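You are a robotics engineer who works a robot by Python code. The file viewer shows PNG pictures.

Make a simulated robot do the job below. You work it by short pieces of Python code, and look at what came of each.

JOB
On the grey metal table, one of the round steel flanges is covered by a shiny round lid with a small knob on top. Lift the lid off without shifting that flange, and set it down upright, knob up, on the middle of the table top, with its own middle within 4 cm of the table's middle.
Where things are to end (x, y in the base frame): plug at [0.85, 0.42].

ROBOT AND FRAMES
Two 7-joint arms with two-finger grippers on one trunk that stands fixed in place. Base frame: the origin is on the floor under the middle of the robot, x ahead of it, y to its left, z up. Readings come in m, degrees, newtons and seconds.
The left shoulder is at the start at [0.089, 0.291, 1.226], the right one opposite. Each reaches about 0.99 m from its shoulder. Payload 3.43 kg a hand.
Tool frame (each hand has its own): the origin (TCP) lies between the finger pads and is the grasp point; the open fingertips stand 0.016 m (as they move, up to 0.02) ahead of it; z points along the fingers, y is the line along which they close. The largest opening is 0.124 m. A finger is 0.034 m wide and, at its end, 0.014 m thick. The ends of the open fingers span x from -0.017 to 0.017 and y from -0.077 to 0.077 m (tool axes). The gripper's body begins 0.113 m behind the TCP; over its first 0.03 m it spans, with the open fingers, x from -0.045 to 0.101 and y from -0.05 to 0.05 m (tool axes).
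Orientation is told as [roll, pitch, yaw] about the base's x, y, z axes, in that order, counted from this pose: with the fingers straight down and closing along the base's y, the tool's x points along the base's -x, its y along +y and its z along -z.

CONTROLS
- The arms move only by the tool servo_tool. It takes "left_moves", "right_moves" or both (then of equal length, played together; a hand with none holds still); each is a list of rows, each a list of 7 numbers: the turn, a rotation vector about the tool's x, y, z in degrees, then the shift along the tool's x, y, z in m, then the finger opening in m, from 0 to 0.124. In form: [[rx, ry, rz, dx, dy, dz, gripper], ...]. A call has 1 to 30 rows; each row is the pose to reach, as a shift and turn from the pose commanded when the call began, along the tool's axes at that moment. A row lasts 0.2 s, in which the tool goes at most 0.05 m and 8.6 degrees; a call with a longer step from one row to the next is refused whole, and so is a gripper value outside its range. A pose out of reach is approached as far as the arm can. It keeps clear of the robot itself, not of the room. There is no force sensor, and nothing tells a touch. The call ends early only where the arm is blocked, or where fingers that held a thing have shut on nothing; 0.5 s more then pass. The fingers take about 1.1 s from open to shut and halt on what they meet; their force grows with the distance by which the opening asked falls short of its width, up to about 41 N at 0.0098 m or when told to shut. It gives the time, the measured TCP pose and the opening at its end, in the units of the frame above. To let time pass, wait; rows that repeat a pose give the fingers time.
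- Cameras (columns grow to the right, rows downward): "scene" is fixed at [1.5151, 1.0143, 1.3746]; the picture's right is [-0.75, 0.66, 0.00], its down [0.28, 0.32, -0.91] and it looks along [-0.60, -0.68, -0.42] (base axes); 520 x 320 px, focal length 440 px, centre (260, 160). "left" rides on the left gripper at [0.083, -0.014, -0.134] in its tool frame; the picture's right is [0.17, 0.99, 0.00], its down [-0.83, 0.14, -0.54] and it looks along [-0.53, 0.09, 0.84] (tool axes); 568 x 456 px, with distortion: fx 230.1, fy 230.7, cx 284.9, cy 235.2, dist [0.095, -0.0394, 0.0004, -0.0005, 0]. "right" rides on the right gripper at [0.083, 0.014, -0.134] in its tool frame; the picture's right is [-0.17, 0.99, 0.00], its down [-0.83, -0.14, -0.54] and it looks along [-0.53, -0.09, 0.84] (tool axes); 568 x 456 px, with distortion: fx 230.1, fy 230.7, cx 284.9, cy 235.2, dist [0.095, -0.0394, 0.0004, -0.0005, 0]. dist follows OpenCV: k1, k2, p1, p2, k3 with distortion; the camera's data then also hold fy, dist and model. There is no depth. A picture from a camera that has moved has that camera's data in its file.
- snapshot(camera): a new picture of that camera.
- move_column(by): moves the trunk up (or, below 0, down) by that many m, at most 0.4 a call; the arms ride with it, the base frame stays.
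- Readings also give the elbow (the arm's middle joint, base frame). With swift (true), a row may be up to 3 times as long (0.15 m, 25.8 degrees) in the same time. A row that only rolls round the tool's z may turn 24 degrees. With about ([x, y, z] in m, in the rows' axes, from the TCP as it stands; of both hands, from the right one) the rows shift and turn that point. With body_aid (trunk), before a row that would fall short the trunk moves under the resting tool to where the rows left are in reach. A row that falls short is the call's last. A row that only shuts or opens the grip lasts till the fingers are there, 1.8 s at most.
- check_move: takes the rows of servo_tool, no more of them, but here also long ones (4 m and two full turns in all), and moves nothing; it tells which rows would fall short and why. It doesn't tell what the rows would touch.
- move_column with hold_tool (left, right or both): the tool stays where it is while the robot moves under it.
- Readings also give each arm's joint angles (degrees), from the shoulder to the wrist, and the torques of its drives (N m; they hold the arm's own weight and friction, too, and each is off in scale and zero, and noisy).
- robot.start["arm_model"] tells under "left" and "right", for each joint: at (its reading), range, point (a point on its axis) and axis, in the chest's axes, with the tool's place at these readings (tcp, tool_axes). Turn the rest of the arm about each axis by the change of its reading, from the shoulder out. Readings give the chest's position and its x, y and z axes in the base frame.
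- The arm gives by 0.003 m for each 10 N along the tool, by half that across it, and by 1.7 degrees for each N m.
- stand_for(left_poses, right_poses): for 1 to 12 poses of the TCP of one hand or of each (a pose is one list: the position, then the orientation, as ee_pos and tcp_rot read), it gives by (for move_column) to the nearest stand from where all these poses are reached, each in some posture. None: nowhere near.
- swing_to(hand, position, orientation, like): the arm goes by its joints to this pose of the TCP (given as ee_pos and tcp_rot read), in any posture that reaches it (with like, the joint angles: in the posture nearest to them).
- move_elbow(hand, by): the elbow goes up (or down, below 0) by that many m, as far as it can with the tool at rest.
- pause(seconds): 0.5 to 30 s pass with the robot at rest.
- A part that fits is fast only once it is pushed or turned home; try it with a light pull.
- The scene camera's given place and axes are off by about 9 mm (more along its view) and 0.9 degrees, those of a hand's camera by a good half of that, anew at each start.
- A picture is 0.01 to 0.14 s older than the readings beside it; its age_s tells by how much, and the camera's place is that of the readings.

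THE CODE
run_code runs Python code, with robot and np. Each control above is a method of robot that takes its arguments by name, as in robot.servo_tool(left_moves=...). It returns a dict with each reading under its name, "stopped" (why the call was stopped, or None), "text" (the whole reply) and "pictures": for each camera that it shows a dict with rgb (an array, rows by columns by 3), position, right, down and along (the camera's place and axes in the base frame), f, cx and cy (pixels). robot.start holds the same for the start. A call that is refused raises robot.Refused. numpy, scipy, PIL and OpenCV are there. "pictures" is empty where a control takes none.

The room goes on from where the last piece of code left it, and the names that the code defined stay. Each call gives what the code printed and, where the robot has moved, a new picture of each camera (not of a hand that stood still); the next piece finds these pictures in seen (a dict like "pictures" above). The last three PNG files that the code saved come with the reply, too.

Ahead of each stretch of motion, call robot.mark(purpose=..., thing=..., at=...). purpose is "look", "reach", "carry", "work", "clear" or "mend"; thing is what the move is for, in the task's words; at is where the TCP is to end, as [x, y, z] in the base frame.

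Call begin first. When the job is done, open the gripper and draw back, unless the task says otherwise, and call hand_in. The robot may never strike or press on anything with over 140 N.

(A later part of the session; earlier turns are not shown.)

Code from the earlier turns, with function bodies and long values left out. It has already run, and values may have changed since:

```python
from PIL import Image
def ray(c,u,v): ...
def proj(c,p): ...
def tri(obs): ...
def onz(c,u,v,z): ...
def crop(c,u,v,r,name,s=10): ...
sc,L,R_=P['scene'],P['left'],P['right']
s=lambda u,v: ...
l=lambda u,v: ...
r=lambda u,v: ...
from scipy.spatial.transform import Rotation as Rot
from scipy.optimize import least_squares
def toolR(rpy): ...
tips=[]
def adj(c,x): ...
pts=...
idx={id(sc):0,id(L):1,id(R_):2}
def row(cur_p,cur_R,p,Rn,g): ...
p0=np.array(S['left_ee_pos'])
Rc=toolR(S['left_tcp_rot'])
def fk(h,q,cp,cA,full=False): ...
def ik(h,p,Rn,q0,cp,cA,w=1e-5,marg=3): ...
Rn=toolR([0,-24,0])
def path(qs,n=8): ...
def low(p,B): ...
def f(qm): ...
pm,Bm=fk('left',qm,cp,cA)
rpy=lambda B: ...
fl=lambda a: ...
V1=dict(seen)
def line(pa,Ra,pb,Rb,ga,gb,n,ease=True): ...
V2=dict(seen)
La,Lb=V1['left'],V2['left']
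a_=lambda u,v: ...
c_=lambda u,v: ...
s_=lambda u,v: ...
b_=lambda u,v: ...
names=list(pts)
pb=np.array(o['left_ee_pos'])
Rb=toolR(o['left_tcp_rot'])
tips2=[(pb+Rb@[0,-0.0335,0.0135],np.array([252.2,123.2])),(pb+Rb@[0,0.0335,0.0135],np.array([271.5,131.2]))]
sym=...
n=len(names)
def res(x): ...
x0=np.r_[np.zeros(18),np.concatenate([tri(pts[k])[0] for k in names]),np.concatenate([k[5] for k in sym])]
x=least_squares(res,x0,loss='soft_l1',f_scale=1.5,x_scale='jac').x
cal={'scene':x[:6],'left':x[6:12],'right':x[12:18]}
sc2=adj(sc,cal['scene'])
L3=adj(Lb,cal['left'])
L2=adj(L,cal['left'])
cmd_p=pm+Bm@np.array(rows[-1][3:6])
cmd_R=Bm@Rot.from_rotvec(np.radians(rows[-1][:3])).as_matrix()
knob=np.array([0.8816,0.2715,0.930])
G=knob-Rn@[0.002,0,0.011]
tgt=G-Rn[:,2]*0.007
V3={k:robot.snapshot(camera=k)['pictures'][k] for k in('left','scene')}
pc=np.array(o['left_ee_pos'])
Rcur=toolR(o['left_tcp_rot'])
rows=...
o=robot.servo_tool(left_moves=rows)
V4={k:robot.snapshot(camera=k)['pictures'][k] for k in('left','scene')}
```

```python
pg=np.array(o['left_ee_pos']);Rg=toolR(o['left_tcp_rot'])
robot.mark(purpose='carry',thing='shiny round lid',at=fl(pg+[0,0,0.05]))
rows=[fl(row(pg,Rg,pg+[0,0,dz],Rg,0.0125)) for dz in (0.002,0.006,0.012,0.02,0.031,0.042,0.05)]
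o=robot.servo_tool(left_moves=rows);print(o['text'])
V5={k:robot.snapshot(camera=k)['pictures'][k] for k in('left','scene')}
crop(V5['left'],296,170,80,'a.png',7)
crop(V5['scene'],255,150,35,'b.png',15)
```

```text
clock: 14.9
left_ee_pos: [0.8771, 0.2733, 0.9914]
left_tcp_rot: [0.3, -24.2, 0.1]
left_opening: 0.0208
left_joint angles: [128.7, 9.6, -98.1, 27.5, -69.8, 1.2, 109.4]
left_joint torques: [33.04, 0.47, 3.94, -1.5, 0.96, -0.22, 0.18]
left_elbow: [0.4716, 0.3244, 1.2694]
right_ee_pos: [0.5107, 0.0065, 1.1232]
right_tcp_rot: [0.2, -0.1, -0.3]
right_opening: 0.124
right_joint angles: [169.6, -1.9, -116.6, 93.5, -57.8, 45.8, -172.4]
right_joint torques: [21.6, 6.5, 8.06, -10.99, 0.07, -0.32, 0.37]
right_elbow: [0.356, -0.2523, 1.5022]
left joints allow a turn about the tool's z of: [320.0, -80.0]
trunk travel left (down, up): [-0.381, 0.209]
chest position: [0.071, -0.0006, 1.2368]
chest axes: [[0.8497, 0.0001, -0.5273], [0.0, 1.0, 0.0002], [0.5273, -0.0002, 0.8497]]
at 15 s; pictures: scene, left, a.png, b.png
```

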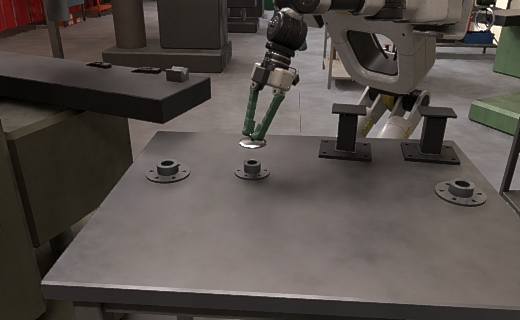

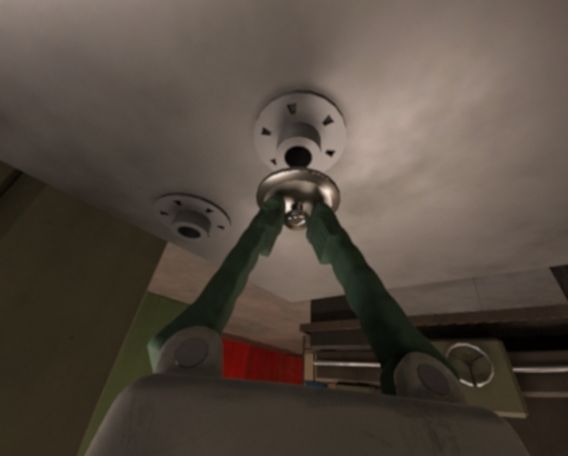

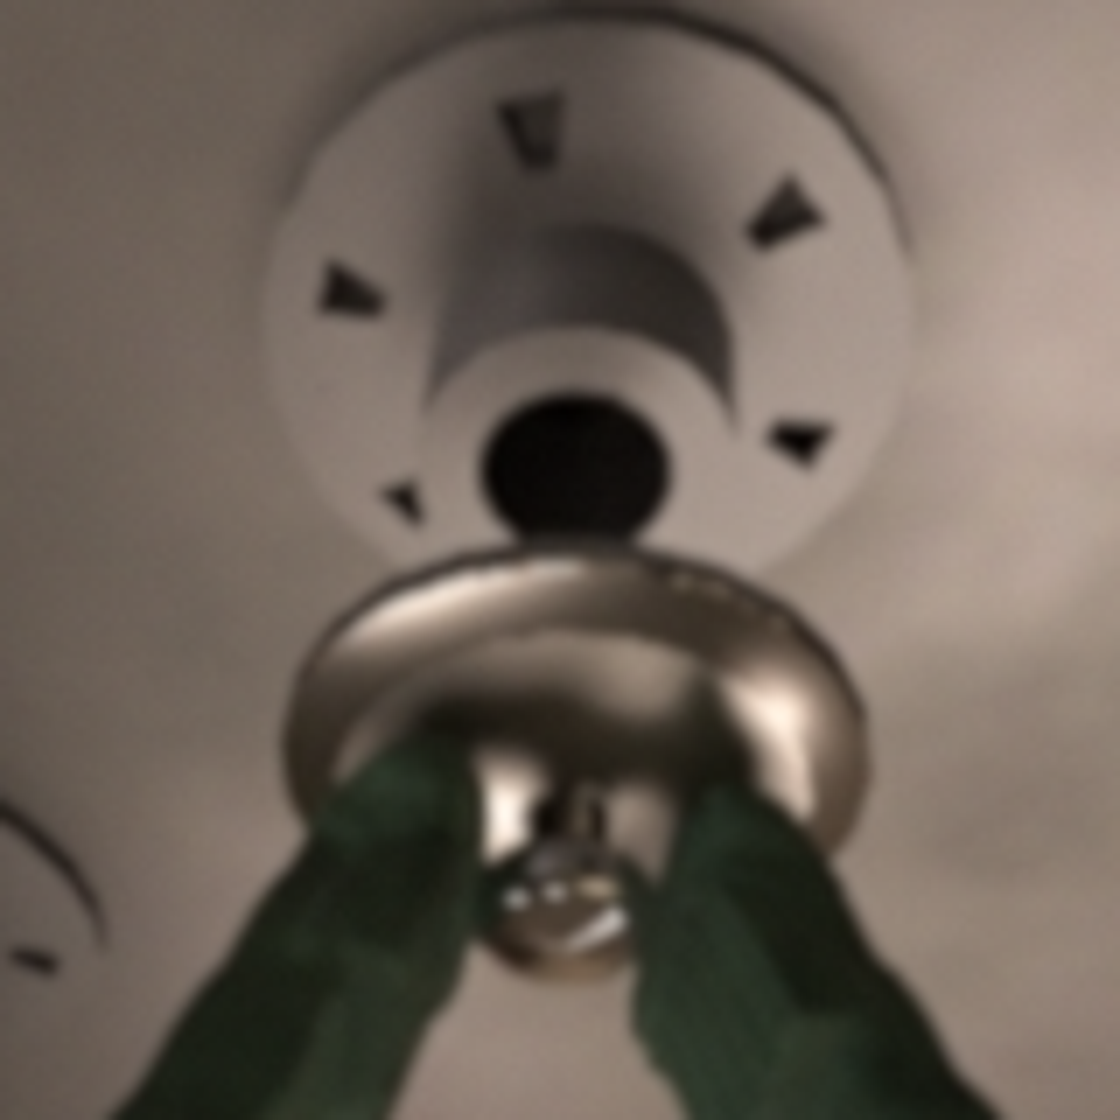

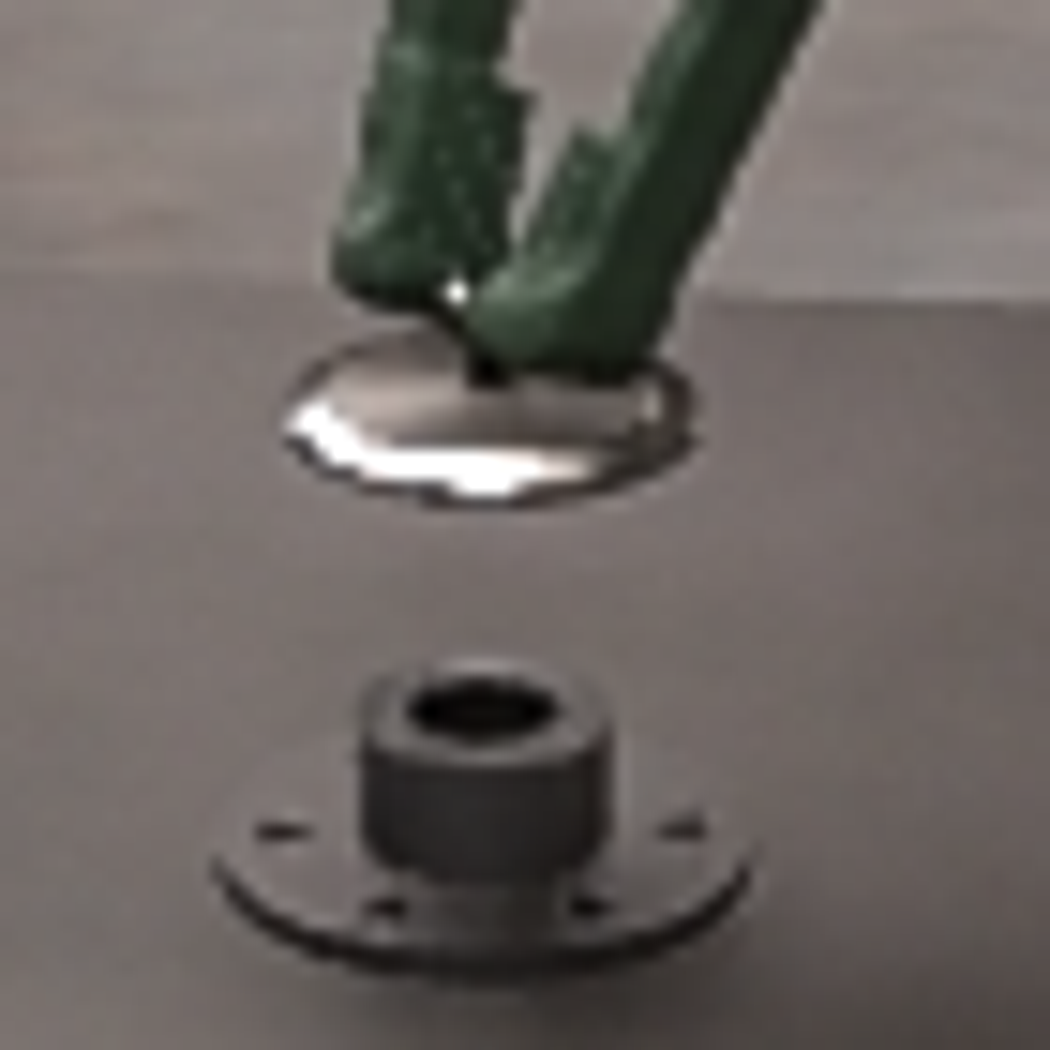

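```python
cs=[onz(sc2,472/3,394/3,0.88),onz(sc2,1361/3,423/3,0.88),onz(L2,1188/2.5,820/2.5,0.88),onz(sc2,124/3,846/3,0.88)];print(cs,np.mean(cs,0))
print('hub',tri([(sc2,252.27,162.3),(adj(V5['left'],cal['left']),216+576/7,90+472/7)]))
pl=np.array(o['left_ee_pos']);Rl=toolR(o['left_tcp_rot'])
T=np.array([0.846,0.421,0.9398-0.028+0.007])
robot.mark(purpose='carry',thing='shiny round lid',at=[0.846,0.421,0.912])
sm=lambda t:(lambda u:3*u*u-2*u**3)(np.clip(t,0,1))
rows=[]
N=14
for i in range(1,N+1):
    t=i/N;p=pl.copy()
    p[:2]+=(T-pl)[:2]*sm(t/0.75);p[2]+=(T-pl)[2]*sm((t-0.15)/0.85)
    rows.append(fl(row(pl,Rl,p,Rl,0.0125)))
o=robot.servo_tool(left_moves=rows);print(o['text'])
V6={k:robot.snapshot(camera=k)['pictures'][k] for k in('left','scene')}
crop(V6['left'],296,200,70,'a.png',8)
u,v=proj(sc2,[0.85,0.42,0.9]).astype(int);print(u,v)
crop(V6['scene'],int(u),int(v),35,'b.png',15)
```

```text
[array([ 0.9186, -0.1342,  0.88  ]), array([0.3009, 0.5015, 0.88  ]), array([0.7776, 0.9769, 0.88  ]), array([1.4075, 0.351 , 0.88  ])] [0.8512 0.4238 0.88  ]
hub (array([0.8815, 0.2723, 0.9085]), [0.0001, 0.0001])
clock: 18.0
left_ee_pos: [0.8472, 0.4214, 0.9165]
left_tcp_rot: [0.3, -24.2, 0.1]
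left_opening: 0.0208
left_joint angles: [122.9, 29.7, -97.3, 43.6, -62.5, -0.9, 105.1]
left_joint torques: [31.11, 1.34, 7.03, -0.32, 1.18, -0.17, 0.12]
left_elbow: [0.4393, 0.4542, 1.2293]
right_ee_pos: [0.5107, 0.0067, 1.1232]
right_tcp_rot: [0.2, -0.2, -0.3]
right_opening: 0.124
right_joint angles: [169.6, -1.9, -116.6, 93.5, -57.8, 45.8, -172.4]
right_joint torques: [21.55, 6.29, 8.13, -11.23, 0.0, -0.27, 0.36]
right_elbow: [0.356, -0.2523, 1.5022]
left joints allow a turn about the tool's z of: [310.0, -280.0]
trunk travel left (down, up): [-0.381, 0.209]
chest position: [0.071, -0.0003, 1.237]
chest axes: [[0.8498, 0.0, -0.5272], [0.0, 1.0, 0.0], [0.5272, 0.0, 0.8498]]
304 182
at 18 s; pictures: scene, left, a.png, b.png
```

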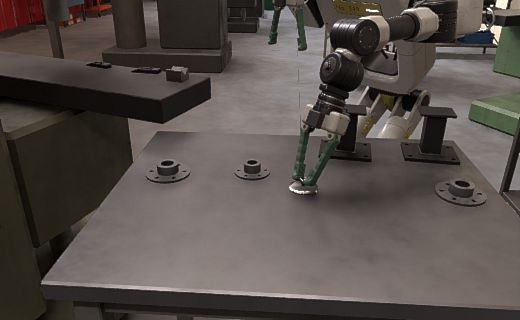

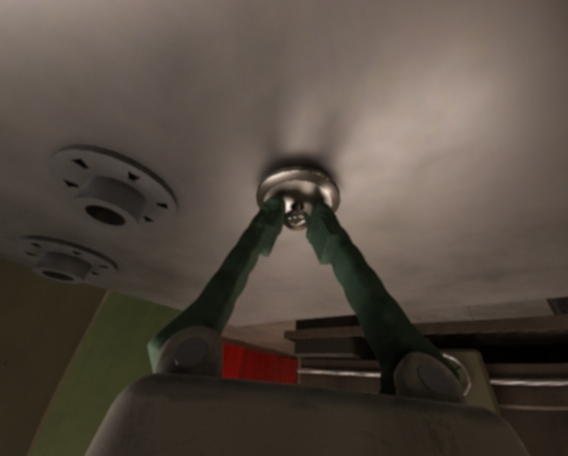

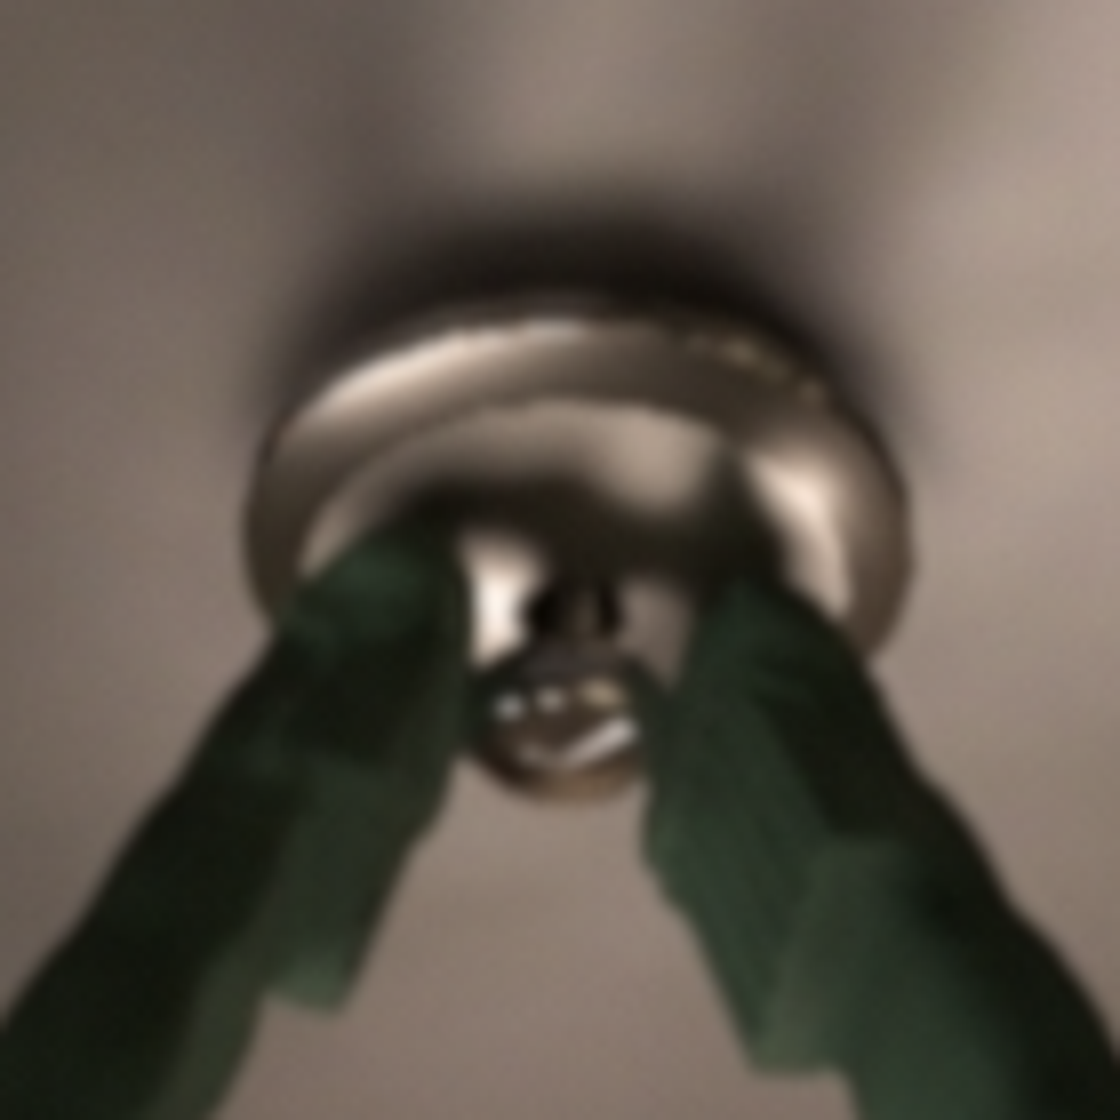

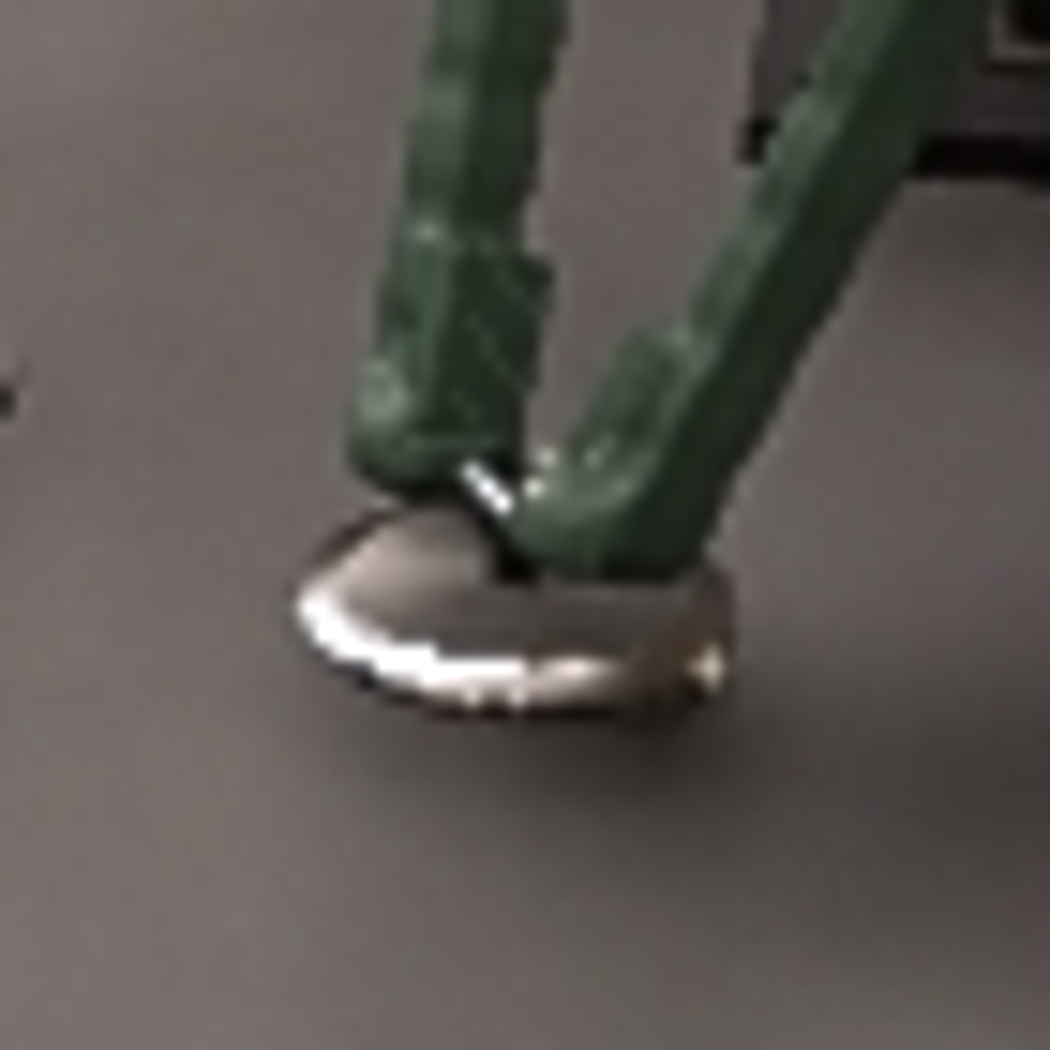

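```python
pl=np.array(o['left_ee_pos']);Rl=toolR(o['left_tcp_rot'])
robot.mark(purpose='carry',thing='shiny round lid',at=fl(pl-[0,0,0.005]))
o=robot.servo_tool(left_moves=[fl(row(pl,Rl,pl-[0,0,dz],Rl,0.0125)) for dz in (0.003,0.005)]);print(o['text'])
V7={k:robot.snapshot(camera=k)['pictures'][k] for k in('left','scene')}
crop(V7['left'],296,200,70,'a.png',8)
crop(V7['scene'],304,182,35,'b.png',15)
```

```text
clock: 18.8
left_ee_pos: [0.8468, 0.4213, 0.911]
left_tcp_rot: [0.3, -24.2, 0.1]
left_opening: 0.0208
left_joint angles: [122.4, 29.5, -97.3, 43.1, -62.0, -0.9, 104.8]
left_joint torques: [30.73, 0.75, 6.63, -0.76, 1.03, -0.14, 0.17]
left_elbow: [0.4381, 0.4533, 1.2285]
right_ee_pos: [0.5107, 0.0066, 1.1232]
right_tcp_rot: [0.2, -0.1, -0.3]
right_opening: 0.124
right_joint angles: [169.6, -1.9, -116.6, 93.5, -57.8, 45.8, -172.4]
right_joint torques: [21.72, 6.38, 8.12, -11.03, 0.01, -0.29, 0.38]
right_elbow: [0.356, -0.2523, 1.5022]
left joints allow a turn about the tool's z of: [310.0, -280.0]
trunk travel left (down, up): [-0.381, 0.209]
chest position: [0.071, -0.0005, 1.237]
chest axes: [[0.8498, 0.0001, -0.5271], [0.0, 1.0, 0.0002], [0.5271, -0.0001, 0.8498]]
at 19 s; pictures: scene, left, a.png, b.png
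```

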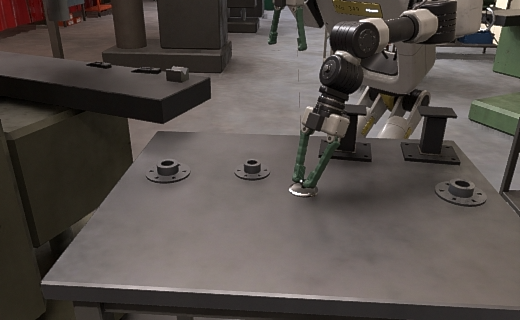

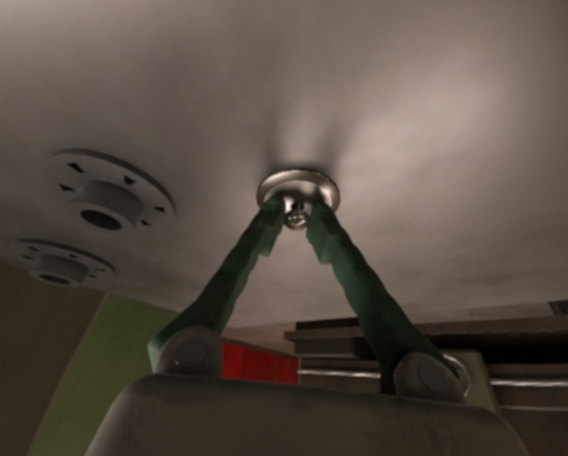

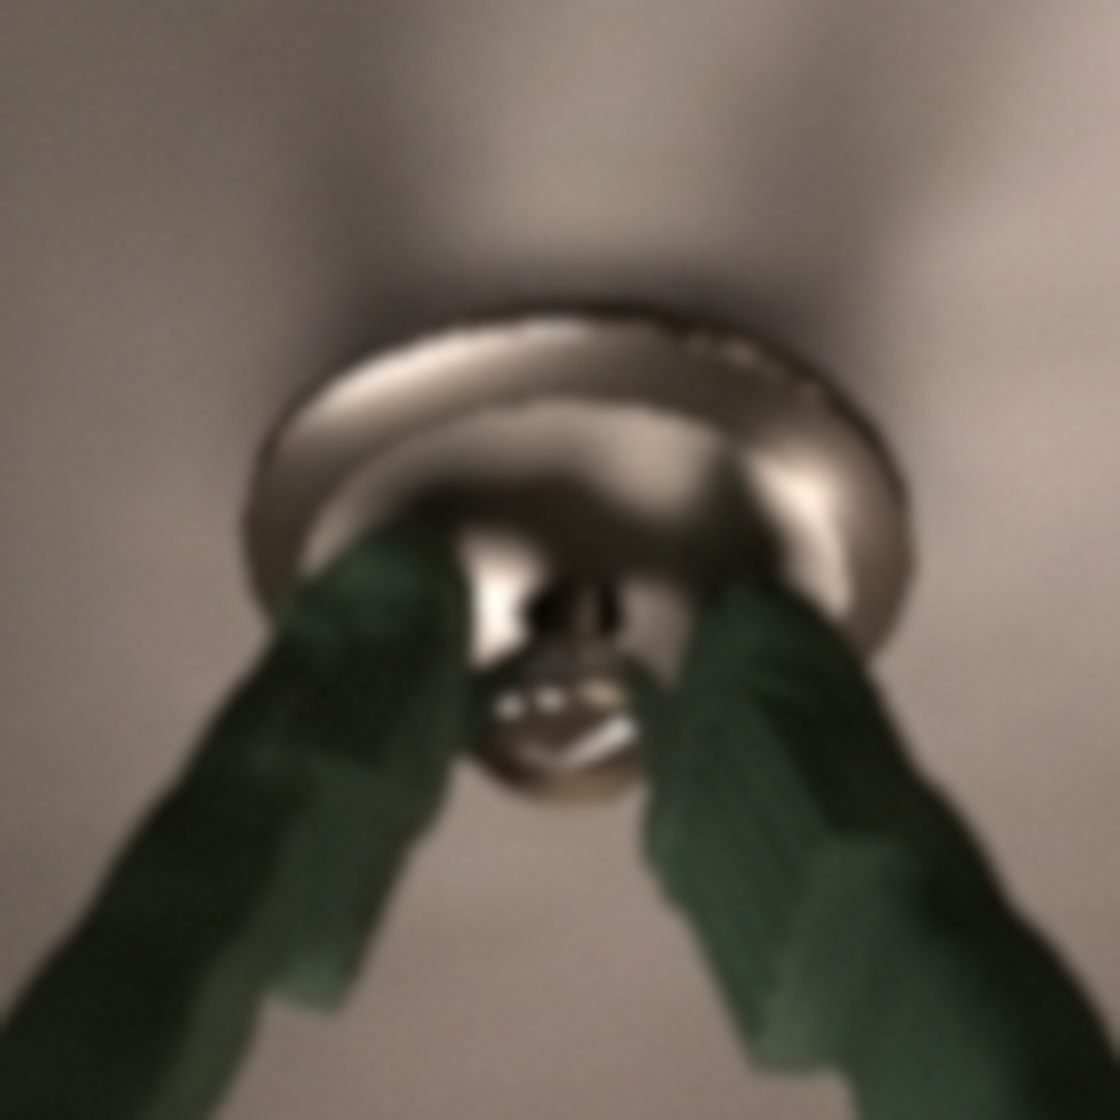

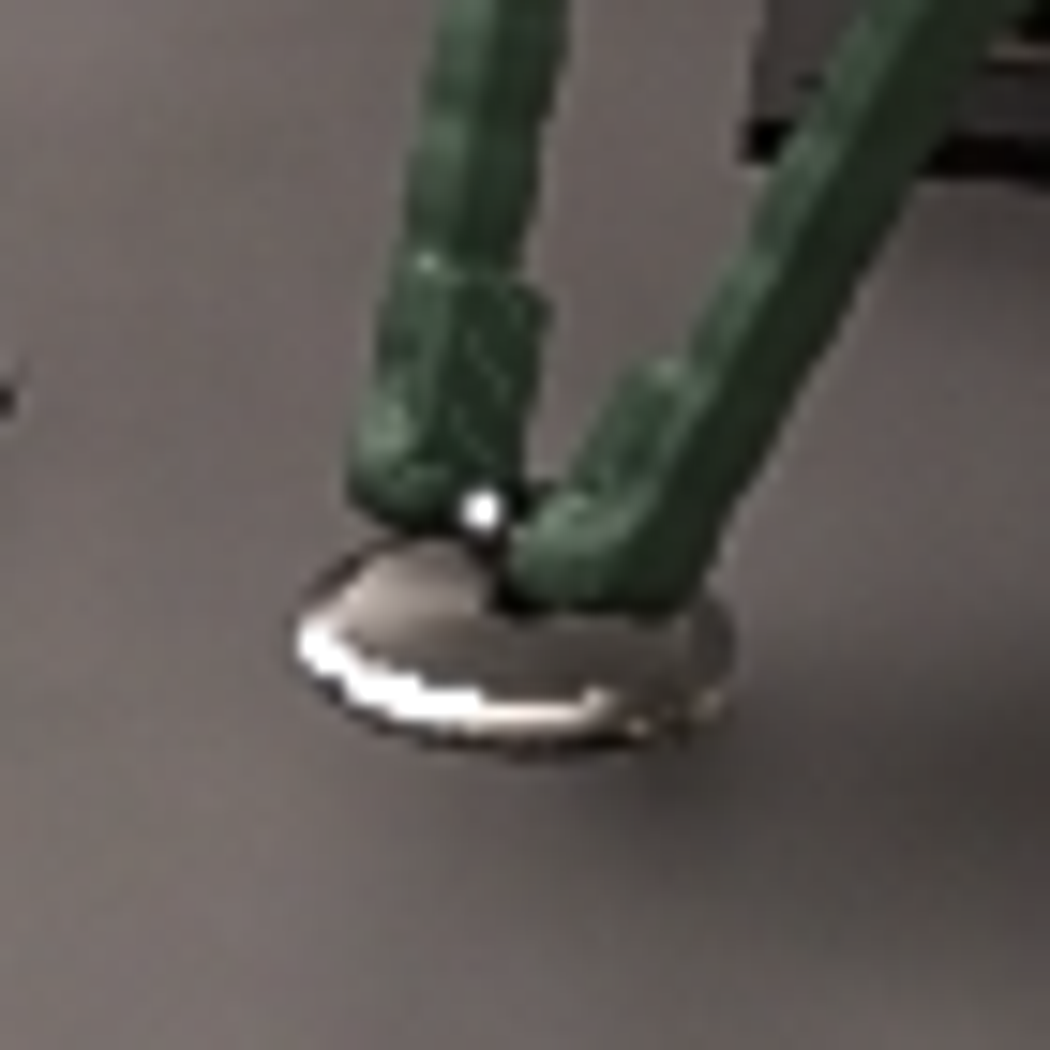

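```python
pl=np.array(o['left_ee_pos']);Rl=toolR(o['left_tcp_rot'])
end=pl+[-0.045,0,0.135]
robot.mark(purpose='clear',thing='shiny round lid',at=fl(end))
dn=pl-[0,0,0.001]
rows=[fl(row(pl,Rl,dn,Rl,0.0125)),fl(row(pl,Rl,dn,Rl,0.04))]
for u,g in zip((0.06,0.2,0.42,0.68,0.89,1.0),(0.05,0.06,0.07,0.08,0.09,0.10)):
    rows.append(fl(row(pl,Rl,dn+(end-dn)*u,Rl,g)))
o=robot.servo_tool(left_moves=rows);print(o['text'])
V8={k:robot.snapshot(camera=k)['pictures'][k] for k in('left','scene')}
crop(V8['left'],290,160,60,'a.png',8)
A=Image.fromarray(sc['rgb']).crop((130,95,500,215)).resize((1480,480),Image.BICUBIC);B=Image.fromarray(V8['scene']['rgb']).crop((130,95,500,215)).resize((1480,480),Image.BICUBIC)
Image.fromarray(np.vstack([A,B])).save('b.png')
```

```text
clock: 21.2
left_ee_pos: [0.8014, 0.4197, 1.0472]
left_tcp_rot: [0.3, -24.3, 0.0]
left_opening: 0.1006
left_joint angles: [134.8, 37.2, -93.7, 59.9, -76.6, -2.8, 112.7]
left_joint torques: [28.42, -2.09, 7.13, -1.03, 0.83, -0.16, 0.05]
left_elbow: [0.4073, 0.4974, 1.2958]
right_ee_pos: [0.5105, 0.0069, 1.1232]
right_tcp_rot: [0.2, -0.1, -0.3]
right_opening: 0.124
right_joint angles: [169.6, -1.9, -116.6, 93.5, -57.8, 45.8, -172.4]
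right_joint torques: [22.09, 6.62, 7.93, -10.65, -0.08, -0.33, 0.39]
right_elbow: [0.356, -0.2523, 1.5022]
left joints allow a turn about the tool's z of: [310.0, -60.0]
trunk travel left (down, up): [-0.381, 0.209]
chest position: [0.0708, -0.0002, 1.2371]
chest axes: [[0.8499, 0.0, -0.5269], [0.0, 1.0, -0.0001], [0.5269, 0.0001, 0.8499]]
at 21 s; pictures: scene, left, a.png, b.png
```

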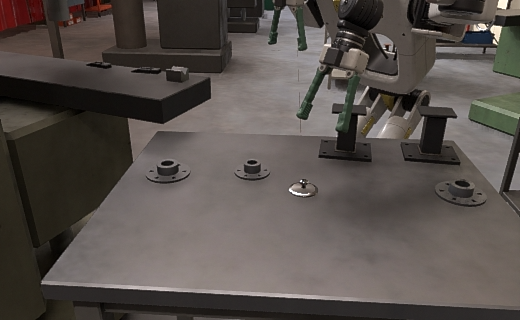

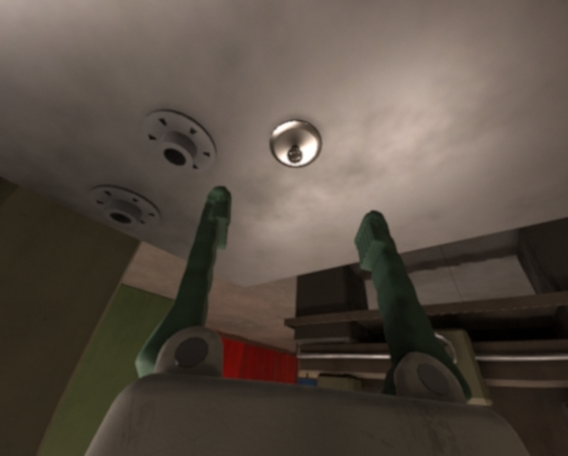

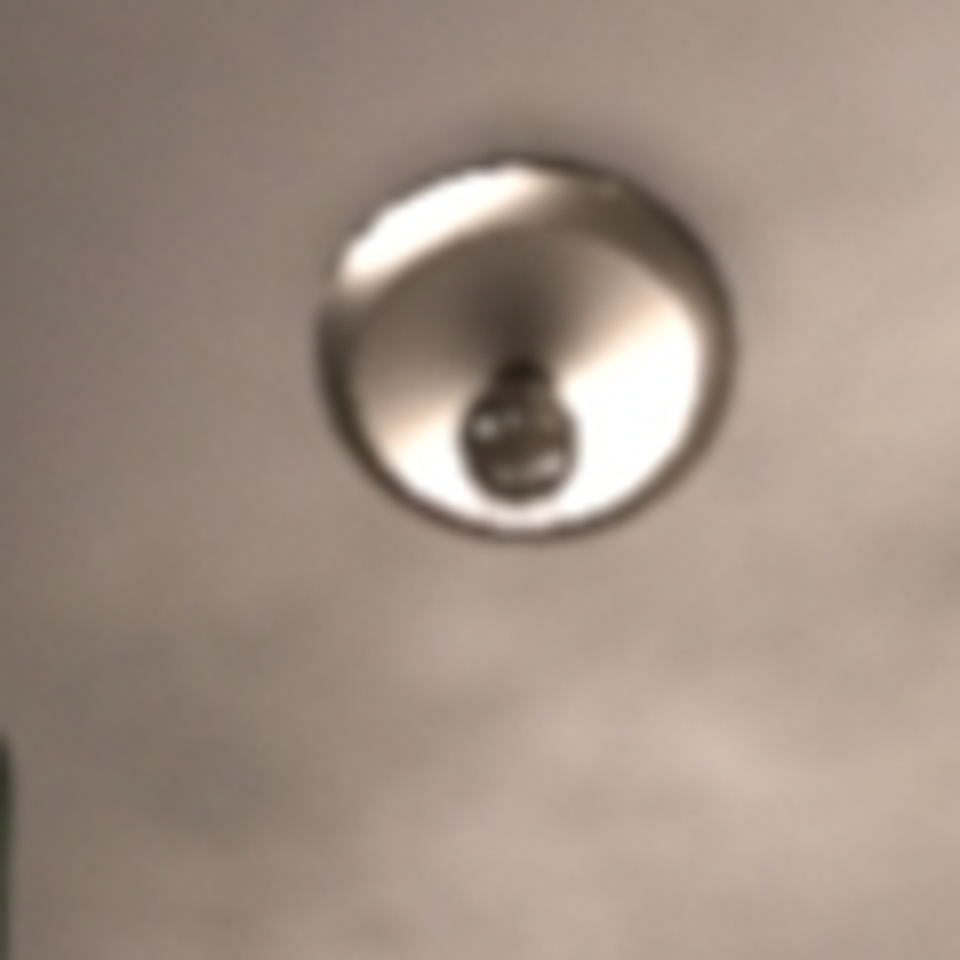

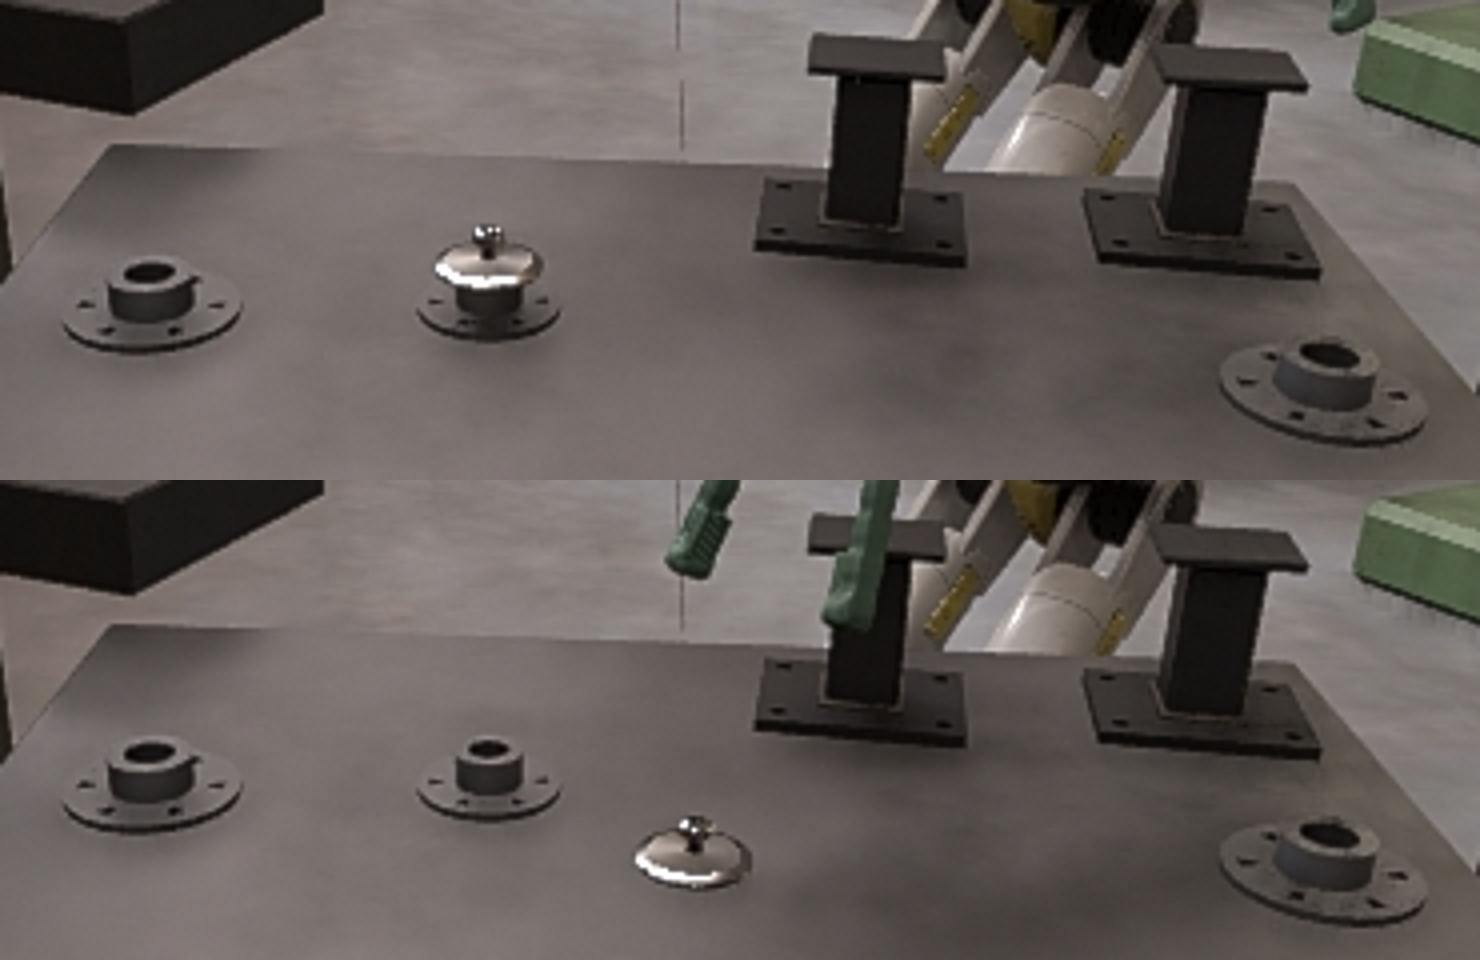

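```python
k,e=tri([(adj(V8['left'],cal['left']),230+519/8,100+445/8),(sc2,130+695/4,95+(828-480)/4)])
print(k,e,np.linalg.norm(k[:2]-np.mean(cs,0)[:2]),np.linalg.norm(k[:2]-[0.85,0.42]))
```

```text
[0.8523 0.4194 0.9022] [0.0, 0.0] 0.004547801666739586 0.0023769728648009095
at 21 s; pictures: none, as the robot has not moved
```

Request:
hand_in()

```text
Handed in.
```

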